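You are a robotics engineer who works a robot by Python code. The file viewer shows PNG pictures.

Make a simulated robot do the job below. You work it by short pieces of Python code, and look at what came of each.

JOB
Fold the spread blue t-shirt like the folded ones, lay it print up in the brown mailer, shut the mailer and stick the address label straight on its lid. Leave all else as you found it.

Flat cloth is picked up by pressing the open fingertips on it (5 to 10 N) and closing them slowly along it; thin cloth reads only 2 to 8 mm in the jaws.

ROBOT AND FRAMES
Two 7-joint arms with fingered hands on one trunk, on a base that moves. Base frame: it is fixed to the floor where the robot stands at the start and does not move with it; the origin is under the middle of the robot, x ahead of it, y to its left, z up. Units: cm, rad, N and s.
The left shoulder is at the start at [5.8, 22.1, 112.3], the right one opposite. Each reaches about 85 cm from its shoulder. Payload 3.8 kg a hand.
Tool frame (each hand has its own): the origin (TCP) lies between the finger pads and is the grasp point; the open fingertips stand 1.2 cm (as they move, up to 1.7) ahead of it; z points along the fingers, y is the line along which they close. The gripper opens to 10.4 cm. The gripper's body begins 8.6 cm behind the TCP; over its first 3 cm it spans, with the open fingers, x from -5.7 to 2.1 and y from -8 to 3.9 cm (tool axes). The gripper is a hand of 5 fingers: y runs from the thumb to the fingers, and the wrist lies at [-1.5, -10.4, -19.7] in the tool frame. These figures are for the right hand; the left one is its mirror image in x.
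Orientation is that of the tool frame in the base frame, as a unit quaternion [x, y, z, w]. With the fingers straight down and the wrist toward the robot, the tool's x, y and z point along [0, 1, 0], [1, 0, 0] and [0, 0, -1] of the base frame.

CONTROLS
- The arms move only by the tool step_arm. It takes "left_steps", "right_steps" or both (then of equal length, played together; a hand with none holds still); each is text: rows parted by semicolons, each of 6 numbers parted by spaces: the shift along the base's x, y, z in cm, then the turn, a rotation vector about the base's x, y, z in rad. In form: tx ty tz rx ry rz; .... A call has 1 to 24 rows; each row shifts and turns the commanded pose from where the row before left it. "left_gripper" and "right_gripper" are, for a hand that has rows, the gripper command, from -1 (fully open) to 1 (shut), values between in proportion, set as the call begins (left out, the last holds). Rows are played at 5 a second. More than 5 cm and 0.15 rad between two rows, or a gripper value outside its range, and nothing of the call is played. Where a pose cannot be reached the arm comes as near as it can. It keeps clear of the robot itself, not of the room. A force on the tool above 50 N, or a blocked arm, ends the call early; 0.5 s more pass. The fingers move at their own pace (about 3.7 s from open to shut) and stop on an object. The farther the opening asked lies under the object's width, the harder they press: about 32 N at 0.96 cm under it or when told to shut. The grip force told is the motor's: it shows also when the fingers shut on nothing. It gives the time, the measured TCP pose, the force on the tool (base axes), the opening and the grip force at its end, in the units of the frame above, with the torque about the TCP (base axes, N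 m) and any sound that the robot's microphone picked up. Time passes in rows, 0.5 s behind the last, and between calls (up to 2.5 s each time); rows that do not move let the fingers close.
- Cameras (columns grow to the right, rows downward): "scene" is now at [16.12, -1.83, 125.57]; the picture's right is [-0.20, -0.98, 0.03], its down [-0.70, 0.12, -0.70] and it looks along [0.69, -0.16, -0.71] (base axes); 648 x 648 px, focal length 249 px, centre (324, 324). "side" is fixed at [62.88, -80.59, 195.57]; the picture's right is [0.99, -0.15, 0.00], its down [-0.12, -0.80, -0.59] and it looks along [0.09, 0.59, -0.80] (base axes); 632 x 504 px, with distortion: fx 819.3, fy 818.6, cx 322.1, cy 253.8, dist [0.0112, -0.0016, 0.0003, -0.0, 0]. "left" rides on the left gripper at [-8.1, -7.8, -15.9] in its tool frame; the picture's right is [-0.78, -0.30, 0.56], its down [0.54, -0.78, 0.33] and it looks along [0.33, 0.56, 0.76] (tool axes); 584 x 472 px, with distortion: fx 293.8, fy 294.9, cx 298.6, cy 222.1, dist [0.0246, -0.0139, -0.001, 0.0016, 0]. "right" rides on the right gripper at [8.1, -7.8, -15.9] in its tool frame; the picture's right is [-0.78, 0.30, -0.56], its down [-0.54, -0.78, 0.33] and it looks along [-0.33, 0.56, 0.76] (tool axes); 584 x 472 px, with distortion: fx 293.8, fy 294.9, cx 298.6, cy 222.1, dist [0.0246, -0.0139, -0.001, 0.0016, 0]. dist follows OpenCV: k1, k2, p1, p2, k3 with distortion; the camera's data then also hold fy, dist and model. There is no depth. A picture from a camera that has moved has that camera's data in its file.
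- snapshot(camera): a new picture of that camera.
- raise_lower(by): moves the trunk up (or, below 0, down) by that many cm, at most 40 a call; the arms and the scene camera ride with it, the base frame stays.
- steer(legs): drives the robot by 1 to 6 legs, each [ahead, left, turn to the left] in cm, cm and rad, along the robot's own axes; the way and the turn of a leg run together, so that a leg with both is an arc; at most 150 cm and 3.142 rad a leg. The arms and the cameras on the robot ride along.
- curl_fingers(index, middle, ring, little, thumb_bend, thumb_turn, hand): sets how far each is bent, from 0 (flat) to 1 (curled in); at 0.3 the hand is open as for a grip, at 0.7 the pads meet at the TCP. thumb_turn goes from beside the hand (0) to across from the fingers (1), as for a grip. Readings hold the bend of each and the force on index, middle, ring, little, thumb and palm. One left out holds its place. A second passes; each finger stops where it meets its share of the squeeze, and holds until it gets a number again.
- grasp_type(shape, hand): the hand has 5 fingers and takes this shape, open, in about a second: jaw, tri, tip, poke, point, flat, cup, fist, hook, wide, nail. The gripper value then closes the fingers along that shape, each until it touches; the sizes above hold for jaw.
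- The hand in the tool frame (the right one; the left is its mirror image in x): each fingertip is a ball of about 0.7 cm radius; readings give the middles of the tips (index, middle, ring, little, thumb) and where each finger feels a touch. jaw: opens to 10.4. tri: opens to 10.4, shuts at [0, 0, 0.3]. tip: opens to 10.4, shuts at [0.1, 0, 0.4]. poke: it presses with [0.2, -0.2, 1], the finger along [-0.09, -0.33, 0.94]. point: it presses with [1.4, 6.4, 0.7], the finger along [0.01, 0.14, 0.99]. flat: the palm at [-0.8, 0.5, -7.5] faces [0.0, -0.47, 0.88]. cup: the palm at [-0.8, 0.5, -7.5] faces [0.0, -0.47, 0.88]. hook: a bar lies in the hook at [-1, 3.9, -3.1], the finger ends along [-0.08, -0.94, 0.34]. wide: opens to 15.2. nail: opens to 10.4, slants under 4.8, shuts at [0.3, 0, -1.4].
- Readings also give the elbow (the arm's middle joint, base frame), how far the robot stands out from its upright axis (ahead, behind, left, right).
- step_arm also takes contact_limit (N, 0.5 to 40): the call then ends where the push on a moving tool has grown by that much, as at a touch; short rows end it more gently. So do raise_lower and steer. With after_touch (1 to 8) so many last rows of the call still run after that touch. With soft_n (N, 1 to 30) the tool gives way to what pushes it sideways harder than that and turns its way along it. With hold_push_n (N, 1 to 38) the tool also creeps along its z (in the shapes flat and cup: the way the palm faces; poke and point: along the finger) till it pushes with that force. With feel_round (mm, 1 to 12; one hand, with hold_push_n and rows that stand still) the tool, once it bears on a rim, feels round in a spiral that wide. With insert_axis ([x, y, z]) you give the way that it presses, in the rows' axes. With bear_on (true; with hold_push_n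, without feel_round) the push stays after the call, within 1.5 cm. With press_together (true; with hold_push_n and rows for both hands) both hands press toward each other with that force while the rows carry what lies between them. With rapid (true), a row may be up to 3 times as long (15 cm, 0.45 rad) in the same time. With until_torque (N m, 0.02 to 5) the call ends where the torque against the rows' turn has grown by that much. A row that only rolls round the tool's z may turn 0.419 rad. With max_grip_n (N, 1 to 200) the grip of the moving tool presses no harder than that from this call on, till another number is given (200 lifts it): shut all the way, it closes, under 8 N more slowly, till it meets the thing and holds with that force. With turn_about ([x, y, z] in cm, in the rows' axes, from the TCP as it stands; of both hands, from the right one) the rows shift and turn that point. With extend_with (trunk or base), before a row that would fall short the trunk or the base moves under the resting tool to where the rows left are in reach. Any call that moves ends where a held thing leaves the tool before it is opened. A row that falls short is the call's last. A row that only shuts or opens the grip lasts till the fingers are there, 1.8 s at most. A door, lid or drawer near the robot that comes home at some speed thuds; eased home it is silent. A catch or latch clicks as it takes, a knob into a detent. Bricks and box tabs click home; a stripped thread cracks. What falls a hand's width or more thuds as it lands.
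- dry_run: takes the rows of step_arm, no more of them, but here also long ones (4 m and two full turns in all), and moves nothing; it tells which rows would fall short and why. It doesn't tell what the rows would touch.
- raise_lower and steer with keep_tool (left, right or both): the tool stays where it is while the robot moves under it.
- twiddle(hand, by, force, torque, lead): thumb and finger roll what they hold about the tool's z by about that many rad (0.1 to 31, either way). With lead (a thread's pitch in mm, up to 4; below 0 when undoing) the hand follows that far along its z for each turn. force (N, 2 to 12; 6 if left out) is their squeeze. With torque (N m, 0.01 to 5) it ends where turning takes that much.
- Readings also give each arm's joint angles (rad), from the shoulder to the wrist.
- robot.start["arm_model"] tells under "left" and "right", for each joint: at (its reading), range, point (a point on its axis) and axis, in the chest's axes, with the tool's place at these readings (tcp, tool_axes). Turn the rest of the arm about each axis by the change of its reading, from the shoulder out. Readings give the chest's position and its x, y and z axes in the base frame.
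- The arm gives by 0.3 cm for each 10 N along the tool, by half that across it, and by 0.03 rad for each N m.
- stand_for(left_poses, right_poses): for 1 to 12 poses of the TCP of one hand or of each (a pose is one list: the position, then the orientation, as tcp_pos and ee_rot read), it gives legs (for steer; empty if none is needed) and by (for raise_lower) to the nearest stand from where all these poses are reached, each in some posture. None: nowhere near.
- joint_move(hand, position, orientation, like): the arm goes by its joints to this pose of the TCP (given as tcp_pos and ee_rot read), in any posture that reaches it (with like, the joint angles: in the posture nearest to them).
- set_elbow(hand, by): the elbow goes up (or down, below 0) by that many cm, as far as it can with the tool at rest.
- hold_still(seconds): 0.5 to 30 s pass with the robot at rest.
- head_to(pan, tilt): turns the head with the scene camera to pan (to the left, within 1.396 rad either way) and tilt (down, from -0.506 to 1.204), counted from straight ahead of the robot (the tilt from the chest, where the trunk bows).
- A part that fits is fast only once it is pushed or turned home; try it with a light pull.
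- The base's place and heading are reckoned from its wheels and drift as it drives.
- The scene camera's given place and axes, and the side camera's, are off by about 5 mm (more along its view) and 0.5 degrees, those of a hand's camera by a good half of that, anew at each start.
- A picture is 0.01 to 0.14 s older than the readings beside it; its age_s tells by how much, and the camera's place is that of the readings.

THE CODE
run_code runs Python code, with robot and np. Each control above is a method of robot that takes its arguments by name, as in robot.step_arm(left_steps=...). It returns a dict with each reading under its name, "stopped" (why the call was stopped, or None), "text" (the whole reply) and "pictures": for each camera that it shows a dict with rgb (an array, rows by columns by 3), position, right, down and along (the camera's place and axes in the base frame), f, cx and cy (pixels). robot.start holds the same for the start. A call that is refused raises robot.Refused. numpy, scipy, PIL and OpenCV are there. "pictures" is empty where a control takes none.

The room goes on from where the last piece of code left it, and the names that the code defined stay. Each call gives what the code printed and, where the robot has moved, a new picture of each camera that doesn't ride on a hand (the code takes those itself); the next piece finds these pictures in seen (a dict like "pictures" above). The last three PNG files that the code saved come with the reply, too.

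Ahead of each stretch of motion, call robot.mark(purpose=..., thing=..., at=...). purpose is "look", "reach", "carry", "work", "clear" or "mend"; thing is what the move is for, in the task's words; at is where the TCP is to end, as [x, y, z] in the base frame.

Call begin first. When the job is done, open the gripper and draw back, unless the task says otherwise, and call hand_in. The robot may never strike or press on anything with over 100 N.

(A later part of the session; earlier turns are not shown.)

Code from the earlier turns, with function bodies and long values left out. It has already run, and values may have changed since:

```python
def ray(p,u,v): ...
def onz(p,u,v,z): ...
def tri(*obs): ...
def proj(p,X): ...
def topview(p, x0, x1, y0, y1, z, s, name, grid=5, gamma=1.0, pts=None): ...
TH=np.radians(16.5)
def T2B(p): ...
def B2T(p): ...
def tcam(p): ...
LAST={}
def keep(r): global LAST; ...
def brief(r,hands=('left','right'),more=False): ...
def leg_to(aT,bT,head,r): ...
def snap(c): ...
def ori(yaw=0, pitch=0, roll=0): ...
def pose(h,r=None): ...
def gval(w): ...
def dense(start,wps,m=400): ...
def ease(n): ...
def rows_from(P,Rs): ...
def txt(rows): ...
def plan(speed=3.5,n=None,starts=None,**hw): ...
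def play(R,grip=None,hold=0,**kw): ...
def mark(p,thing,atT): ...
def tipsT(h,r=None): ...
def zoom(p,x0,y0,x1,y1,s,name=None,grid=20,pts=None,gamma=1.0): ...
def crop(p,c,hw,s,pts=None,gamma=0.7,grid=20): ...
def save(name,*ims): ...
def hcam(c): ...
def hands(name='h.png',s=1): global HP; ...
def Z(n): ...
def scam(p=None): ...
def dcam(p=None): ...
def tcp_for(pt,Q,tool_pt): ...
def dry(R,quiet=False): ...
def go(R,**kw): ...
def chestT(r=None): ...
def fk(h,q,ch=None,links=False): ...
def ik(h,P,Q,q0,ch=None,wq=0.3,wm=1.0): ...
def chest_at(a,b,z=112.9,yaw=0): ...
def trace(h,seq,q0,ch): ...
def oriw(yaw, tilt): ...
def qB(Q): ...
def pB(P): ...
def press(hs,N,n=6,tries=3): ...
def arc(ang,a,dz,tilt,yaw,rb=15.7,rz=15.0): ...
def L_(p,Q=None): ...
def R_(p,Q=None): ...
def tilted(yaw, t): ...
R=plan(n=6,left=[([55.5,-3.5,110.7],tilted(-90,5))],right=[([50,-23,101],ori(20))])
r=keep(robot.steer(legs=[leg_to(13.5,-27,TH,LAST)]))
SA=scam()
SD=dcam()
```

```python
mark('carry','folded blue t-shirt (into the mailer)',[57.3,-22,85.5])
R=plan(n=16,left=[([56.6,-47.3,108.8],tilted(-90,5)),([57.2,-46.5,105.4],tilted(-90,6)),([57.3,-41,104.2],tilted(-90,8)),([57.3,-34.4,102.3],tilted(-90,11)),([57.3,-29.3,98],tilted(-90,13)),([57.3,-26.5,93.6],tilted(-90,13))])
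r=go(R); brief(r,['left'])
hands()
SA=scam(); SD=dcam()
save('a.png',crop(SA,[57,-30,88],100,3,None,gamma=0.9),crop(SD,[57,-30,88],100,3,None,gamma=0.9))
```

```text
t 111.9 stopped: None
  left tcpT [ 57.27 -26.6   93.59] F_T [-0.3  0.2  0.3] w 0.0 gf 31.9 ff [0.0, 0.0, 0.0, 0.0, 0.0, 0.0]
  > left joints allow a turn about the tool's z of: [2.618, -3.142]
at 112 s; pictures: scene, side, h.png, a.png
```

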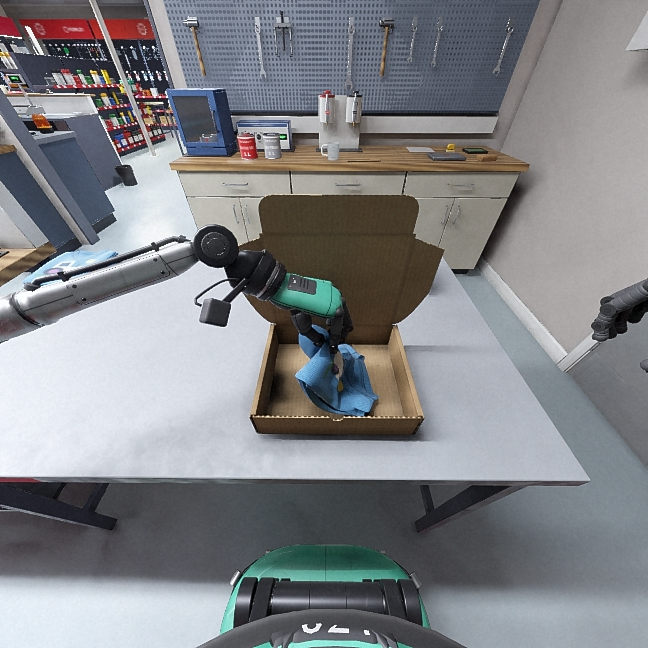

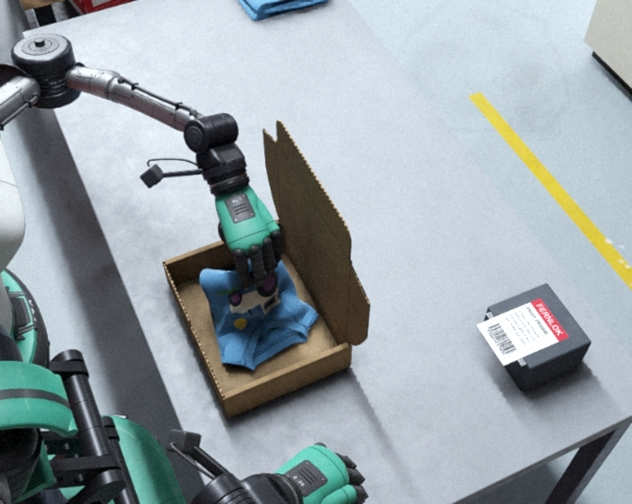

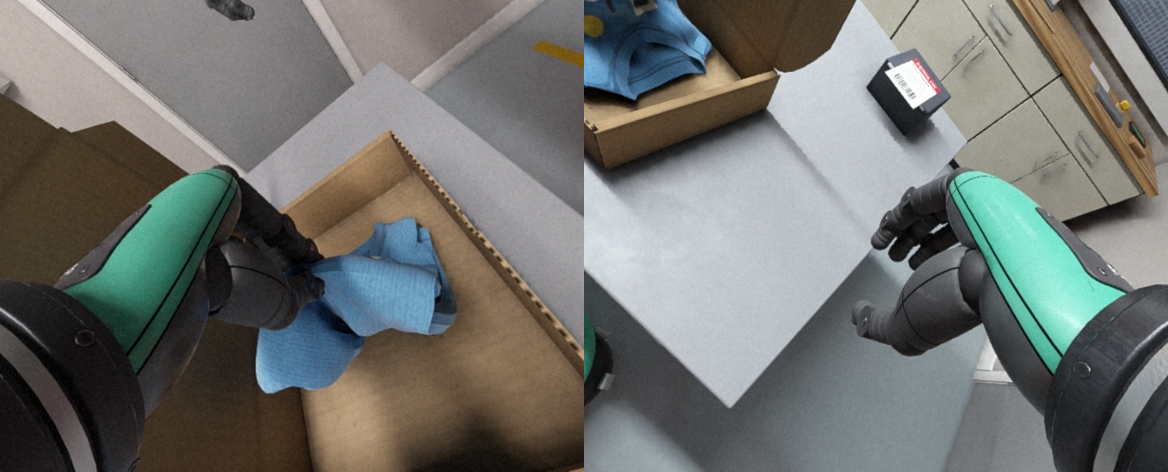

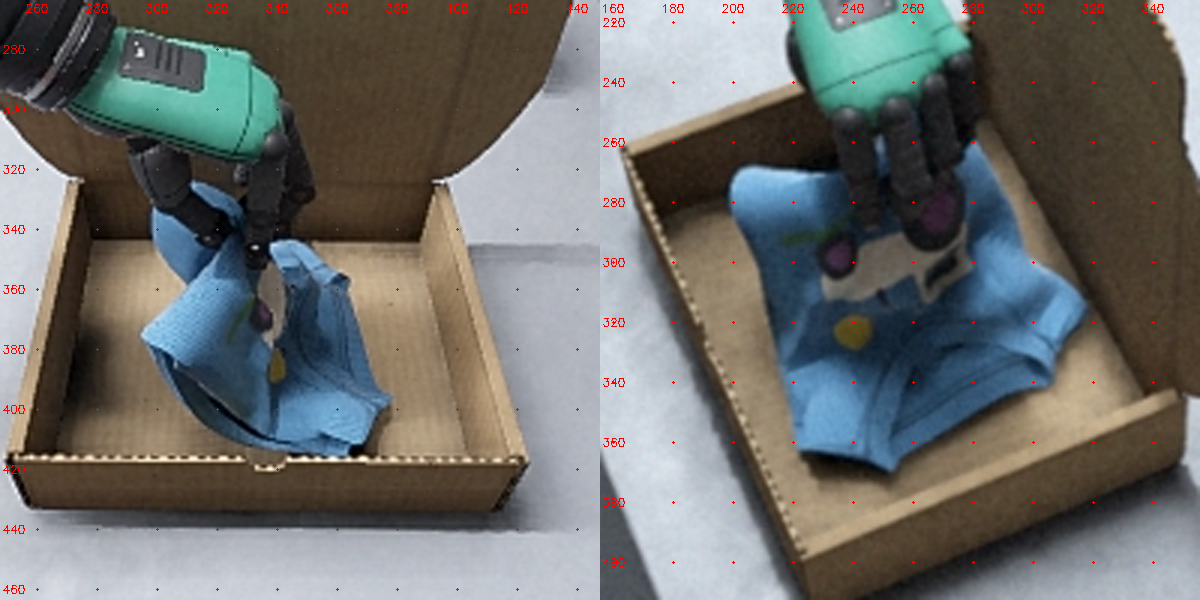

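```python
SD2=dict(SD); 
print('box FR top',tri((SA,424,417),(SD,224,398)),'FL',tri((SA,250,416),(SD,163,262)))
for nm,a_,b_,c_ in [('neck near',(378,398),(253,369),(52,100)),('neck far',(363,358),(305,341),(121,72)),('shoulder far',(340,343),(318,315),(127,42))]:
    print(nm,tri((SA,*a_),(SD,*b_)),tri((SA,*a_),(HP['right'],*c_)))
save('a.png',topview(SA,44,70,-44,-12,83.3,20,None,grid=2,gamma=0.8),topview(HP['left'],44,70,-44,-12,83.3,20,None,grid=2,gamma=0.8))
```

```text
box FR top (array([ 47.54, -40.91,  87.49]), [0.01, 0.01]) FL (array([ 47.25, -14.71,  88.12]), [0.09, 0.09])
neck near (array([ 53.72, -35.61,  82.26]), [0.08, 0.08]) (array([ 53.61, -35.83,  81.57]), [0.36, 0.36])
neck far (array([ 63.25, -34.04,  81.68]), [0.08, 0.08]) (array([ 63.33, -34.15,  80.96]), [0.46, 0.46])
shoulder far (array([ 67.69, -29.64,  80.9 ]), [0.55, 0.55]) (array([ 68.09, -29.44,  80.13]), [0.65, 0.65])
at 112 s; pictures: a.png
```

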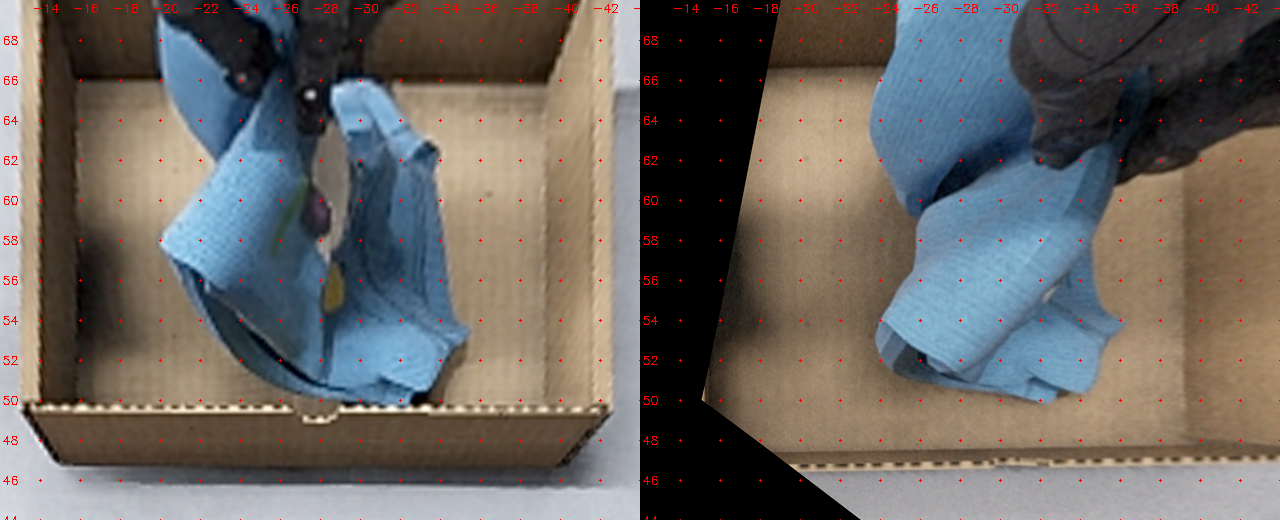

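```python
R=plan(n=8,left=[([57.5,-23.2,90.3],tilted(-90,9)),([57.6,-21.2,87.7],tilted(-90,4)),([57.6,-20.8,86.1],tilted(-90,2))])
r=go(R,contact_limit=4); brief(r,['left'])
hands()
SA=scam(); SD=dcam()
save('a.png',crop(SA,[57,-28,86],100,3,None,gamma=0.9),crop(SD,[57,-28,86],100,3,None,gamma=0.9))
```

```text
t 116.6 stopped: None
  left tcpT [ 57.6  -20.87  86.15] F_T [0.1 0.3 0.7] w 0.0 gf 31.6 ff [0.0, 0.0, 0.1, 0.0, 0.0, 0.0]
  > left joints allow a turn about the tool's z of: [2.618, -3.142]
at 117 s; pictures: scene, side, h.png, a.png
```

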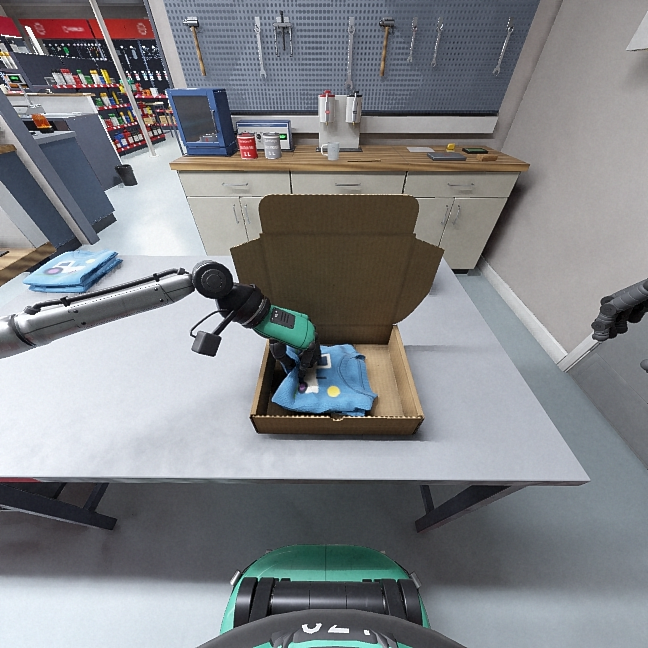

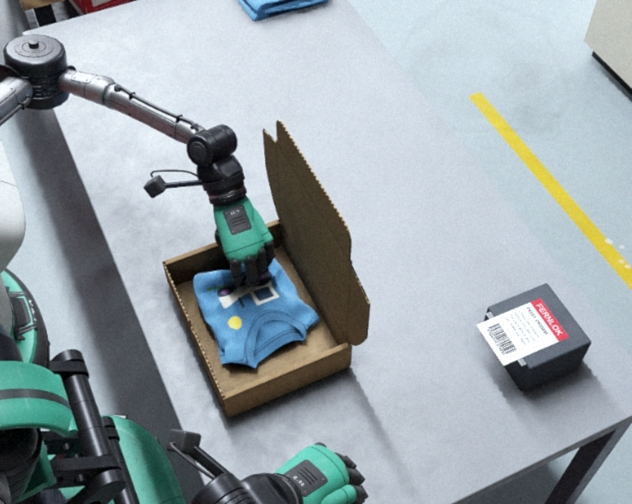

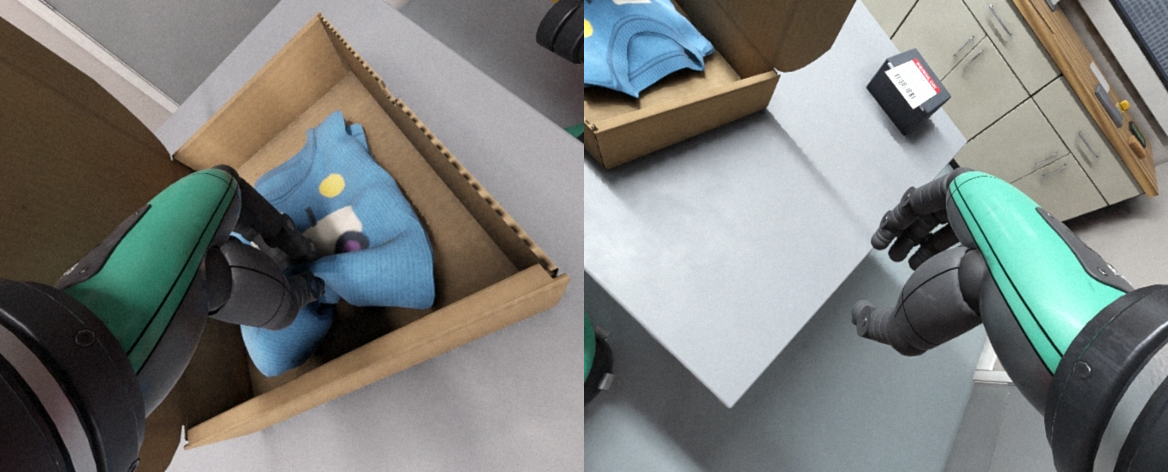

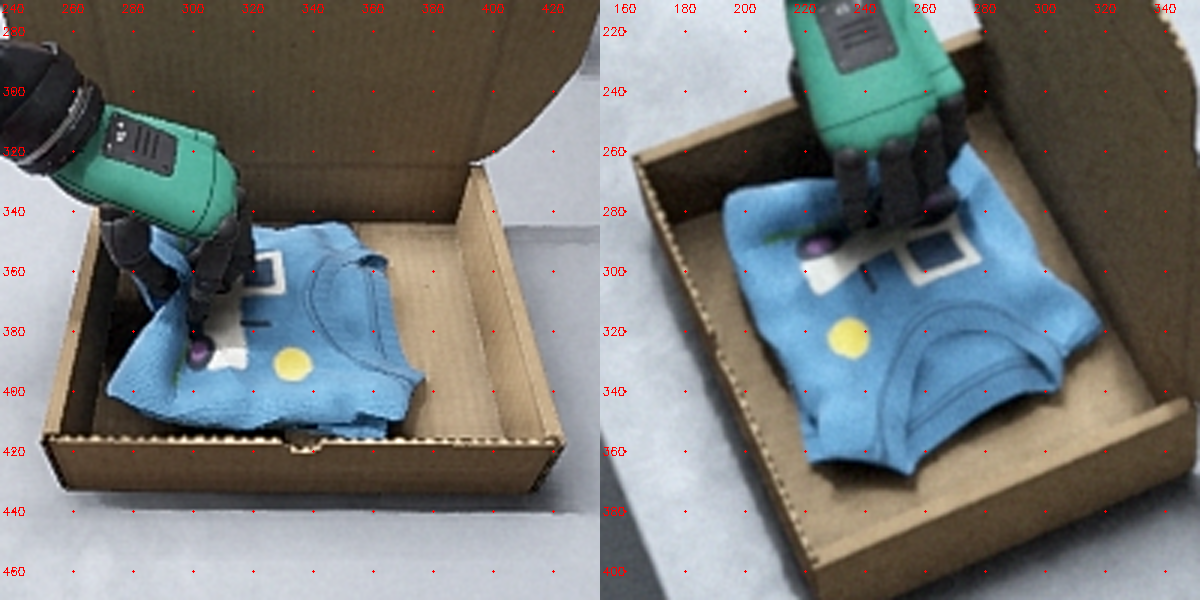

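```python
R=plan(n=7,left=[([57.5,-23.3,85.8],tilted(-90,12))])
r=go(R); brief(r,['left'])
hands()
SA=scam(); SD=dcam()
save('a.png',crop(SA,[57,-28,86],100,3,None,gamma=0.9),crop(SD,[57,-28,86],100,3,None,gamma=0.9))
```

```text
t 119.0 stopped: None
  left tcpT [ 57.41 -23.24  85.69] F_T [-0.   0.9  1. ] w 0.0 gf 31.8 ff [0.1, 0.0, 0.1, 0.0, 0.0, 0.0]
  > left joints allow a turn about the tool's z of: [2.618, -3.142]
at 119 s; pictures: scene, side, h.png, a.png
```

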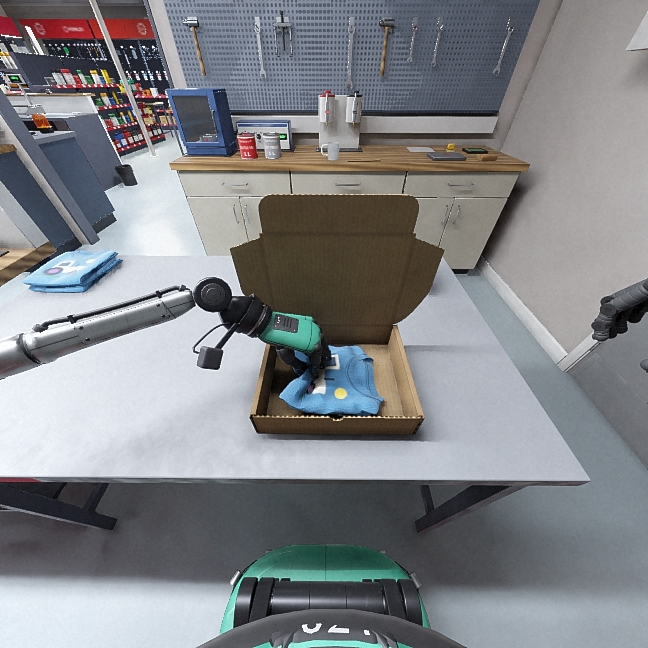

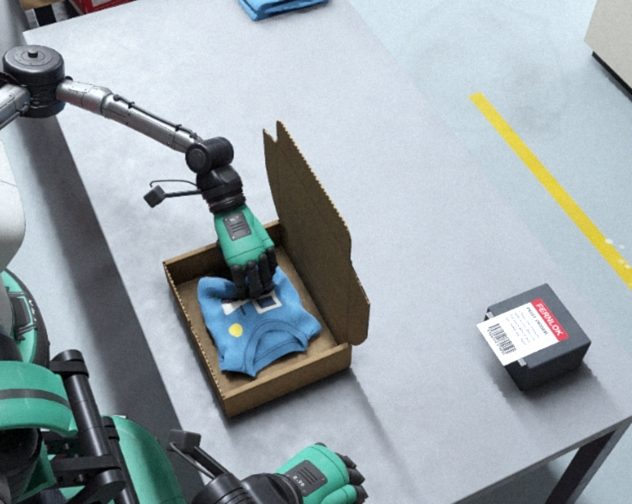

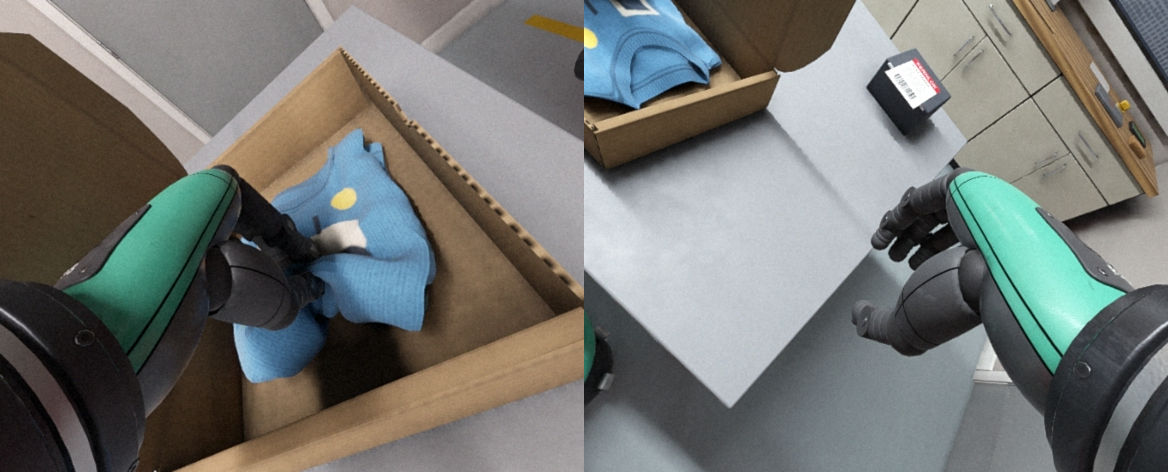

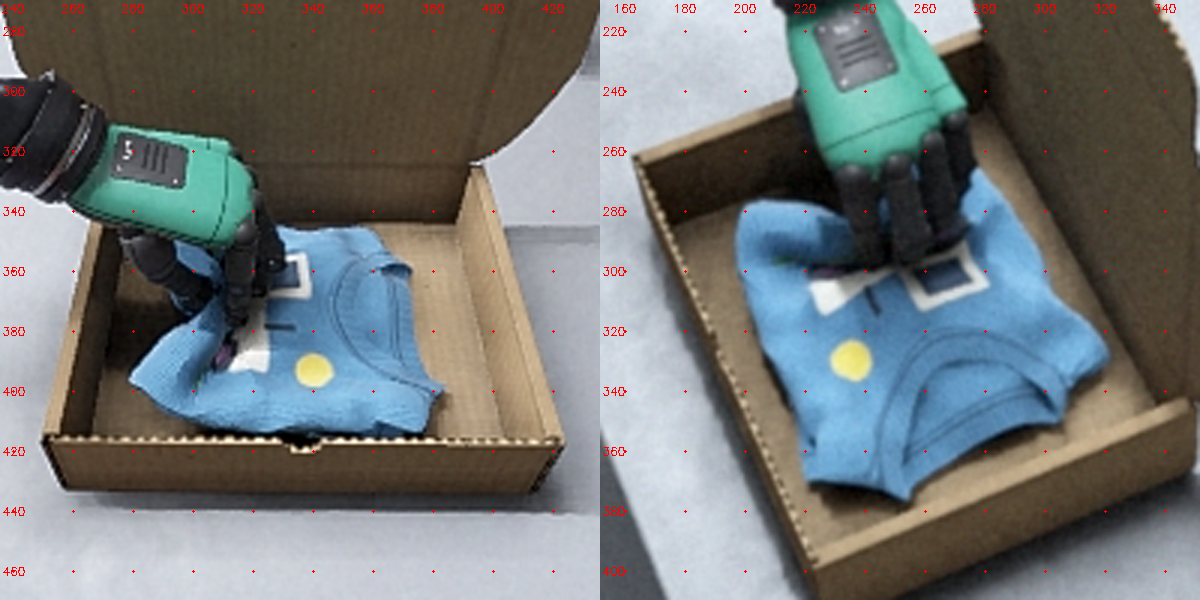

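```python
mark('clear','folded blue t-shirt (let go)',[57.4,-22.3,87])
R=plan(n=7,left=[([57.4,-23.2,86.2],tilted(-90,6)),([57.4,-22.4,87.0],tilted(-90,0))])
r=go(R,grip={'left':gval(3.4)}); brief(r,['left'])
hands()
SA=scam(); SD=dcam()
save('a.png',crop(SA,[57,-28,86],100,3,None,gamma=0.9),crop(SD,[57,-28,86],100,3,None,gamma=0.9))
```

```text
t 120.9 stopped: None
  left tcpT [ 57.41 -22.43  87.04] F_T [0.1 0.3 0.2] w 3.45 gf 0.1 ff [0.1, 0.1, 0.1, 0.1, 0.0, 0.0]
  > left joints allow a turn about the tool's z of: [2.618, -3.142]
at 121 s; pictures: scene, side, h.png, a.png
```

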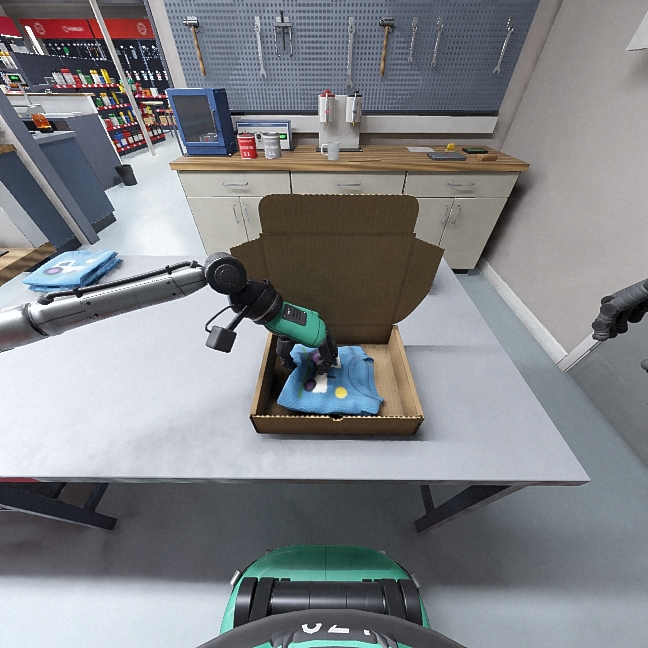

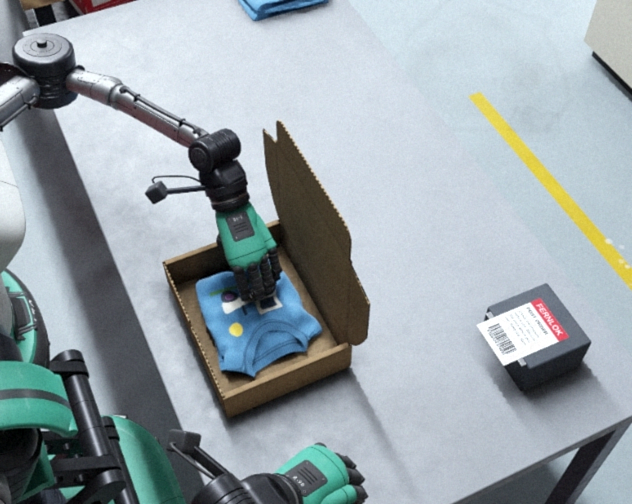

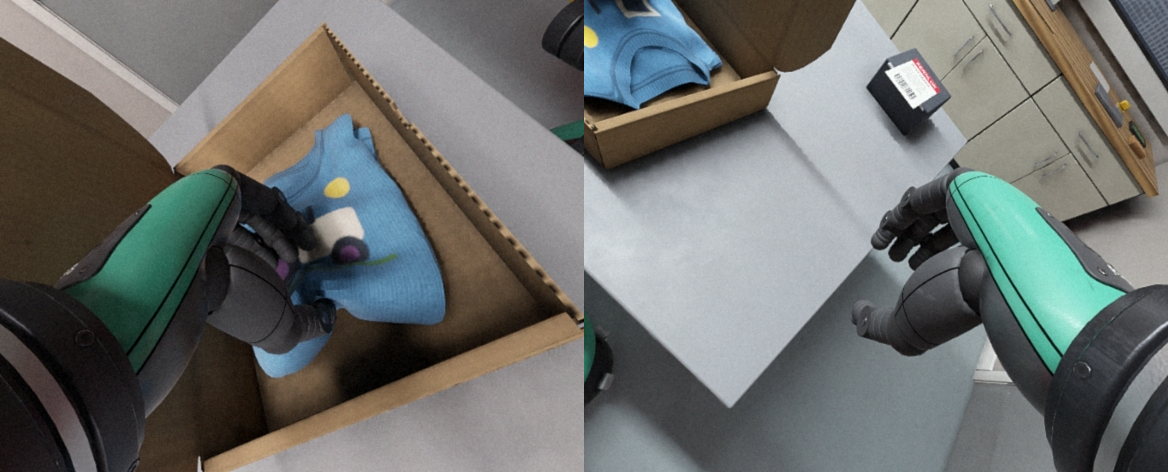

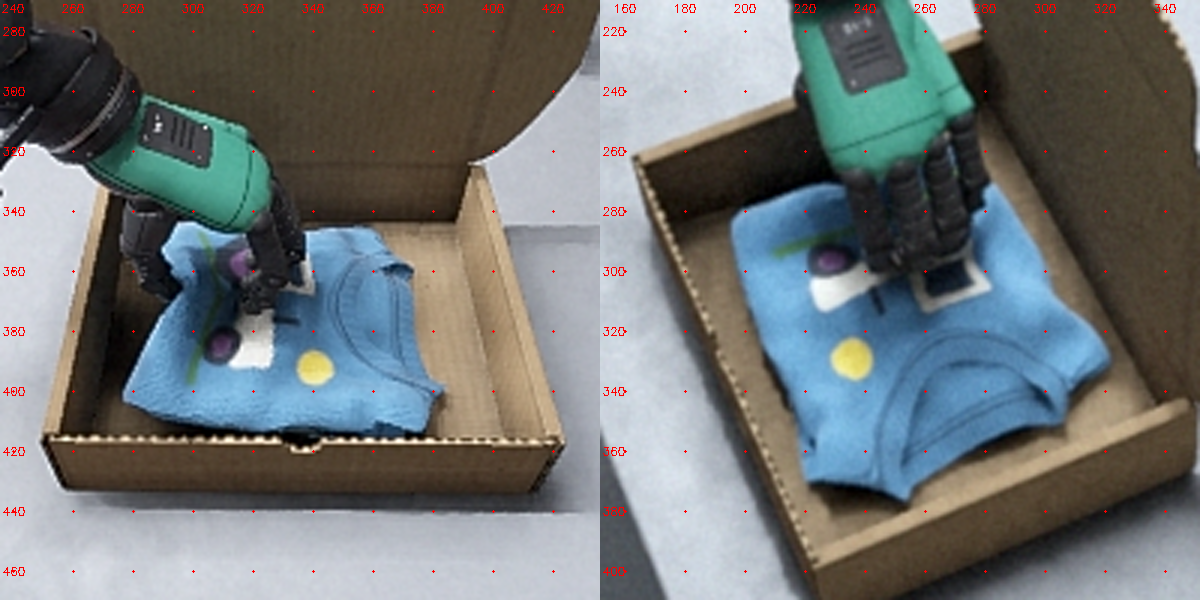

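```python
mark('clear','folded blue t-shirt (draw back)',[55,-10,98])
R=plan(n=9,left=[([57.4,-21.2,88.6],tilted(-90,-3)),([57.2,-18.5,92],tilted(-88,0)),([55,-10,98],tilted(-70,5))])
r=go(R); brief(r,['left'])
hands()
SA=scam(); SD=dcam()
save('a.png',topview(SA,44,70,-44,-12,83.5,20,None,grid=2,gamma=0.9),topview(HP['left'],44,70,-44,-12,83.7,20,None,grid=2,gamma=0.9))
```

```text
t 123.1 stopped: None
  left tcpT [ 55.   -10.05  97.91] F_T [-0.   0.2  0.3] w 3.45 gf 0.2 ff [0.0, 0.0, 0.1, 0.1, 0.0, 0.0]
  > left joints allow a turn about the tool's z of: [2.967, -2.967]
at 123 s; pictures: scene, side, h.png, a.png
```

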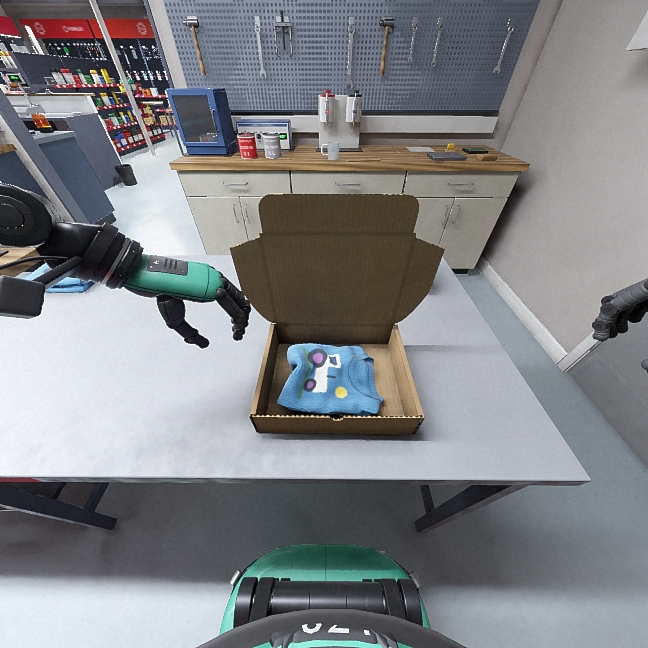

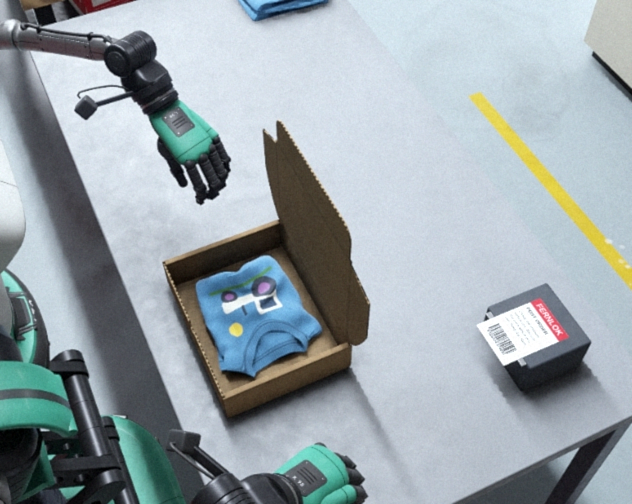

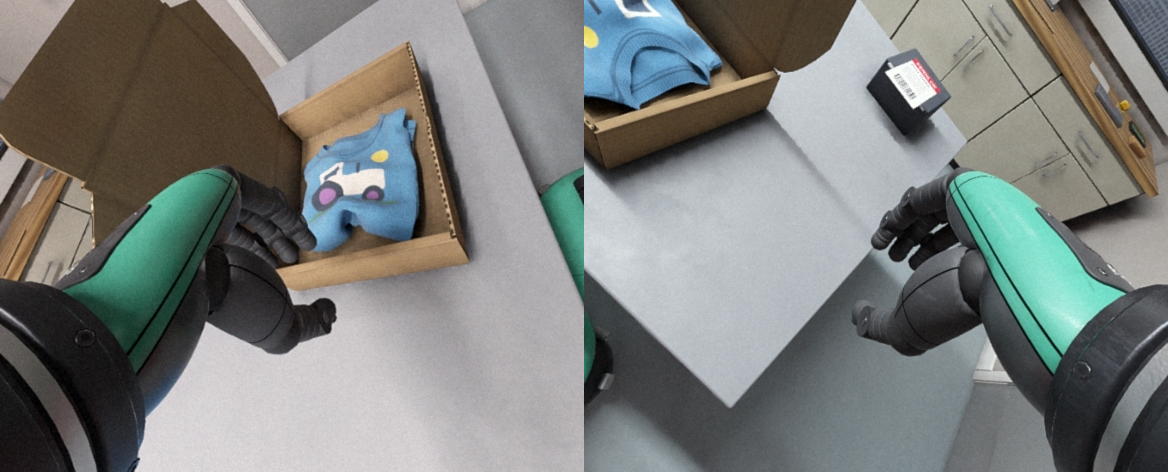

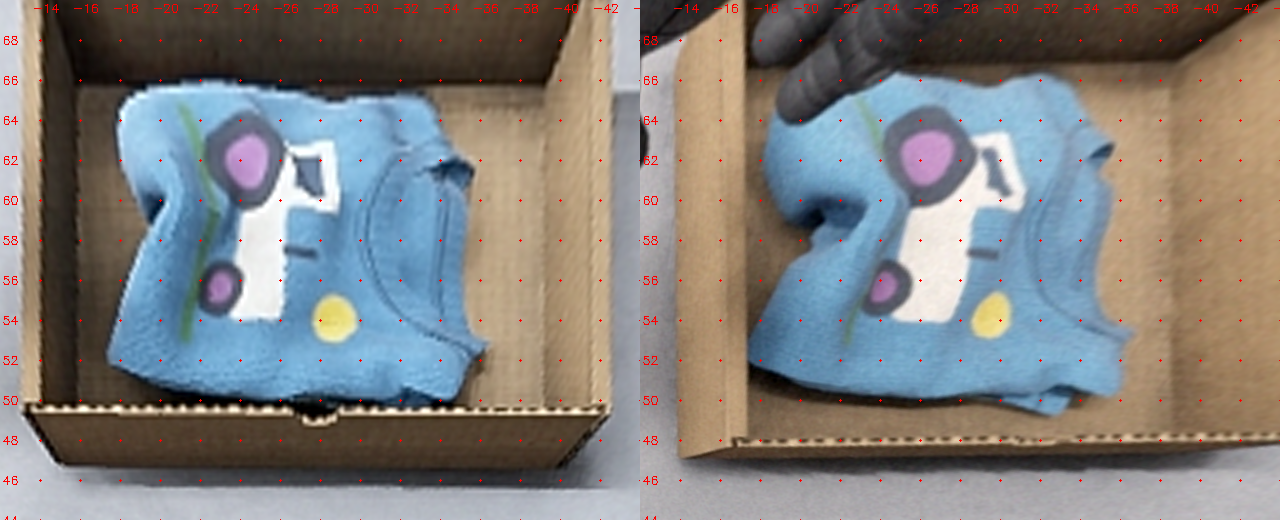

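```python
save('a.png',zoom(HP['left'],290,100,430,260,5,None,gamma=1.1,grid=10),zoom(SD,185,240,325,400,5,None,gamma=1.1,grid=10))
save('b.png',zoom(SA,265,335,395,425,8,None,gamma=1.1,grid=10))
```

```text
at 123 s; pictures: a.png, b.png
```

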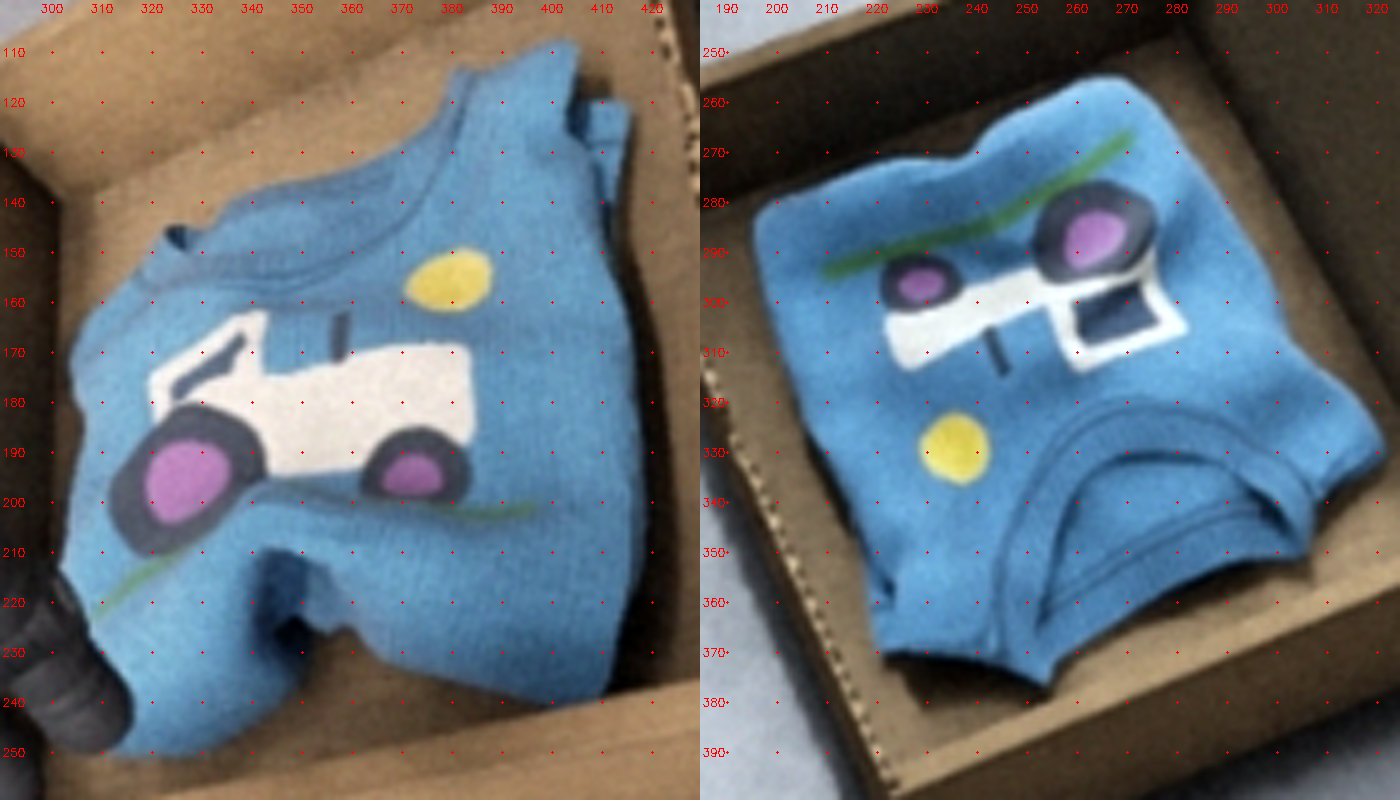

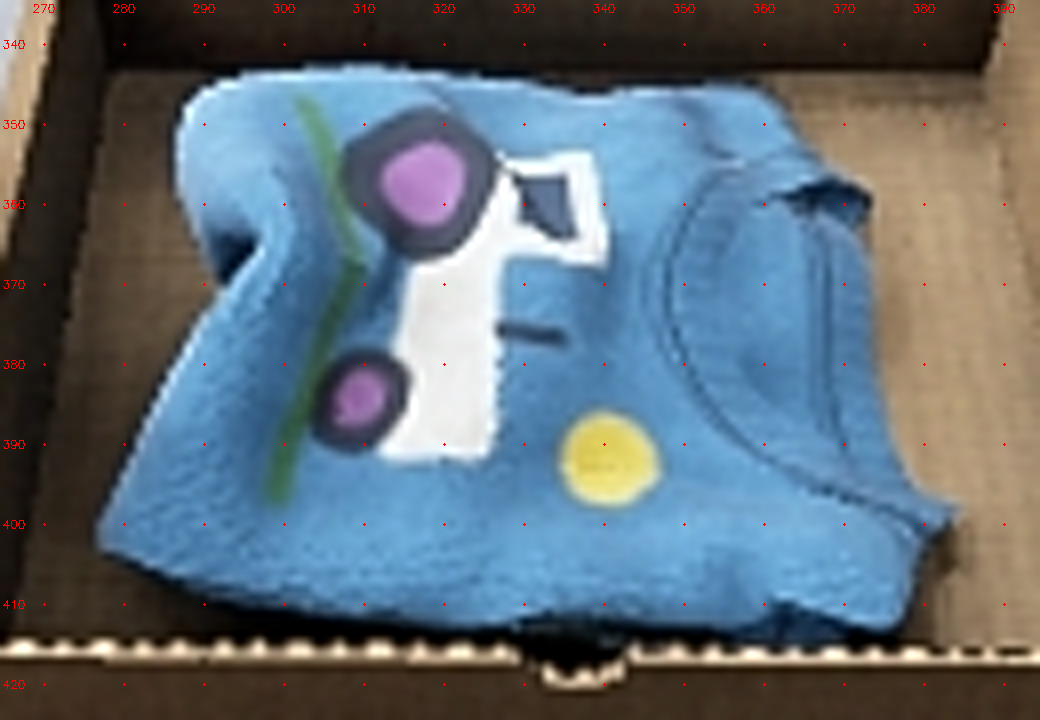

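```python
L=HP['left']
for nm,a_,b_,c_ in [('big wheel',(317.5,357),(263,287),(327,195.5)),('small wheel',(309,384),(228,296),(372,194.5)),('sun',(340.5,391.5),(235.5,329),(379.5,156)),('green mid',(309,367),(245,284),(341,197)),('pleat top',(297.5,365),(238,272),(344,209)),('green far end',(302,346.5),(271,266),(308,223)),('green near end',(299,397),(209,294),(396,201.5))]:
    print(nm,tri((SA,*a_),(SD,*b_),(L,*c_)))
zoom(SA,220,180,460,440,4,'a.png',gamma=0.7,grid=10)
zoom(L,0,0,300,260,4,'b.png',gamma=0.55,grid=20)
```

```text
big wheel (array([ 60.37, -24.47,  85.94]), [0.19, 0.14, 0.32])
small wheel (array([ 54.84, -23.13,  85.08]), [0.17, 0.16, 0.27])
sun (array([ 53.78, -28.83,  84.3 ]), [0.21, 0.17, 0.24])
green mid (array([ 57.89, -23.05,  86.46]), [0.41, 0.14, 0.52])
pleat top (array([ 57.51, -20.96,  87.19]), [0.18, 0.05, 0.21])
green far end (array([ 63.08, -21.28,  85.99]), [0.27, 0.11, 0.38])
green near end (array([ 52.28, -21.45,  84.96]), [0.08, 0.17, 0.23])
at 123 s; pictures: a.png, b.png
```

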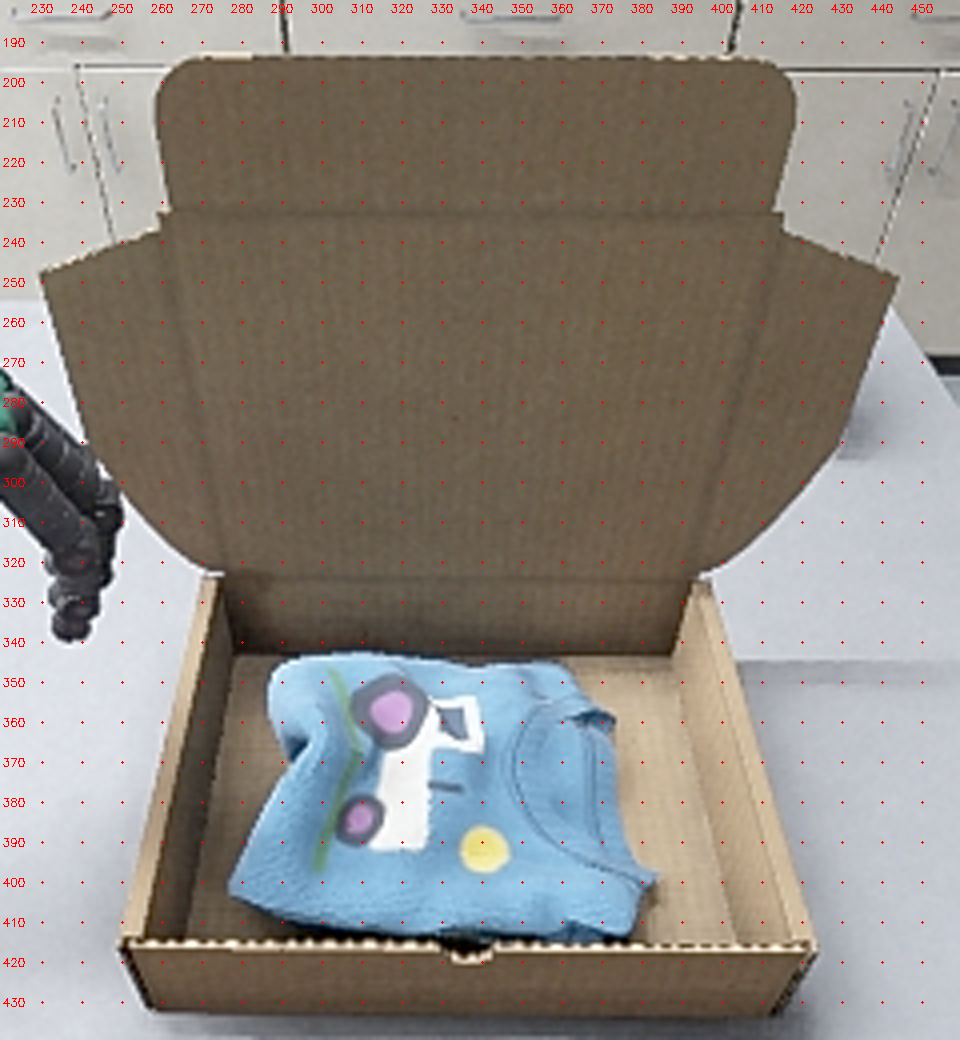

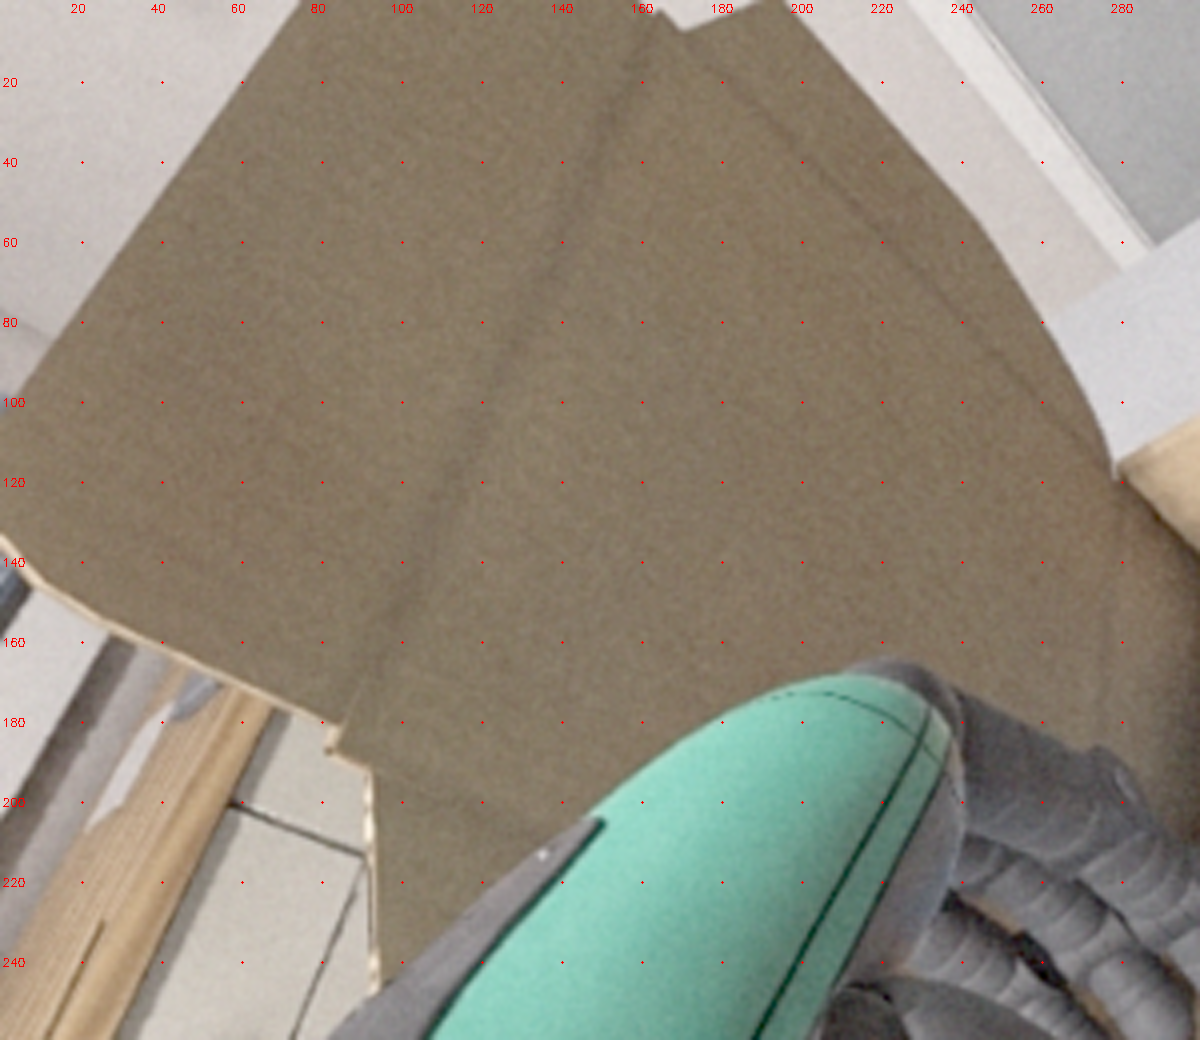

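```python
Qs=ori(-14,0,7)
mark('work','folded blue t-shirt (smooth the pleat)',[58,-20.8,84.2])
R=plan(left=[([56.5,-17.5,96],ori(-35,0,3)),([58,-20.8,91],Qs),([58,-20.8,86.3],Qs)])
r=go(R,grip={'left':gval(7.2)}); brief(r,['left'],True); print(tipsT('left').round(1))
hands()
SA=scam(); SD=dcam()
save('a.png',crop(SA,[57,-24,86],75,4,None,gamma=0.9),crop(SD,[57,-24,86],75,4,None,gamma=0.9))
```

```text
t 125.7 stopped: None
  left tcpT [ 58.02 -20.76  86.32] F_T [0.1 0.2 0.7] w 7.15 gf 0.1 ff [0.0, 0.0, 0.1, 0.1, 0.1, 0.0]
     tips [[-0.56, 4.25, 0.41], [1.01, 4.32, 0.39], [2.68, 4.39, 0.09], [4.21, 4.47, -1.45], [0.01, -4.45, 0.24]] q [1.56, 0.756, -1.595, 2.253, 0.723, -1.454, 1.267] elbowT [ 43.  13. 108.]
  > left joints allow a turn about the tool's z of: [4.014, -1.745]
[[ 62.  -22.3  85.8]
 [ 62.5 -20.8  86.1]
 [ 62.9 -19.2  86.6]
 [ 63.3 -18.   88.3]
 [ 53.7 -19.7  86.1]]
at 126 s; pictures: scene, side, h.png, a.png
```

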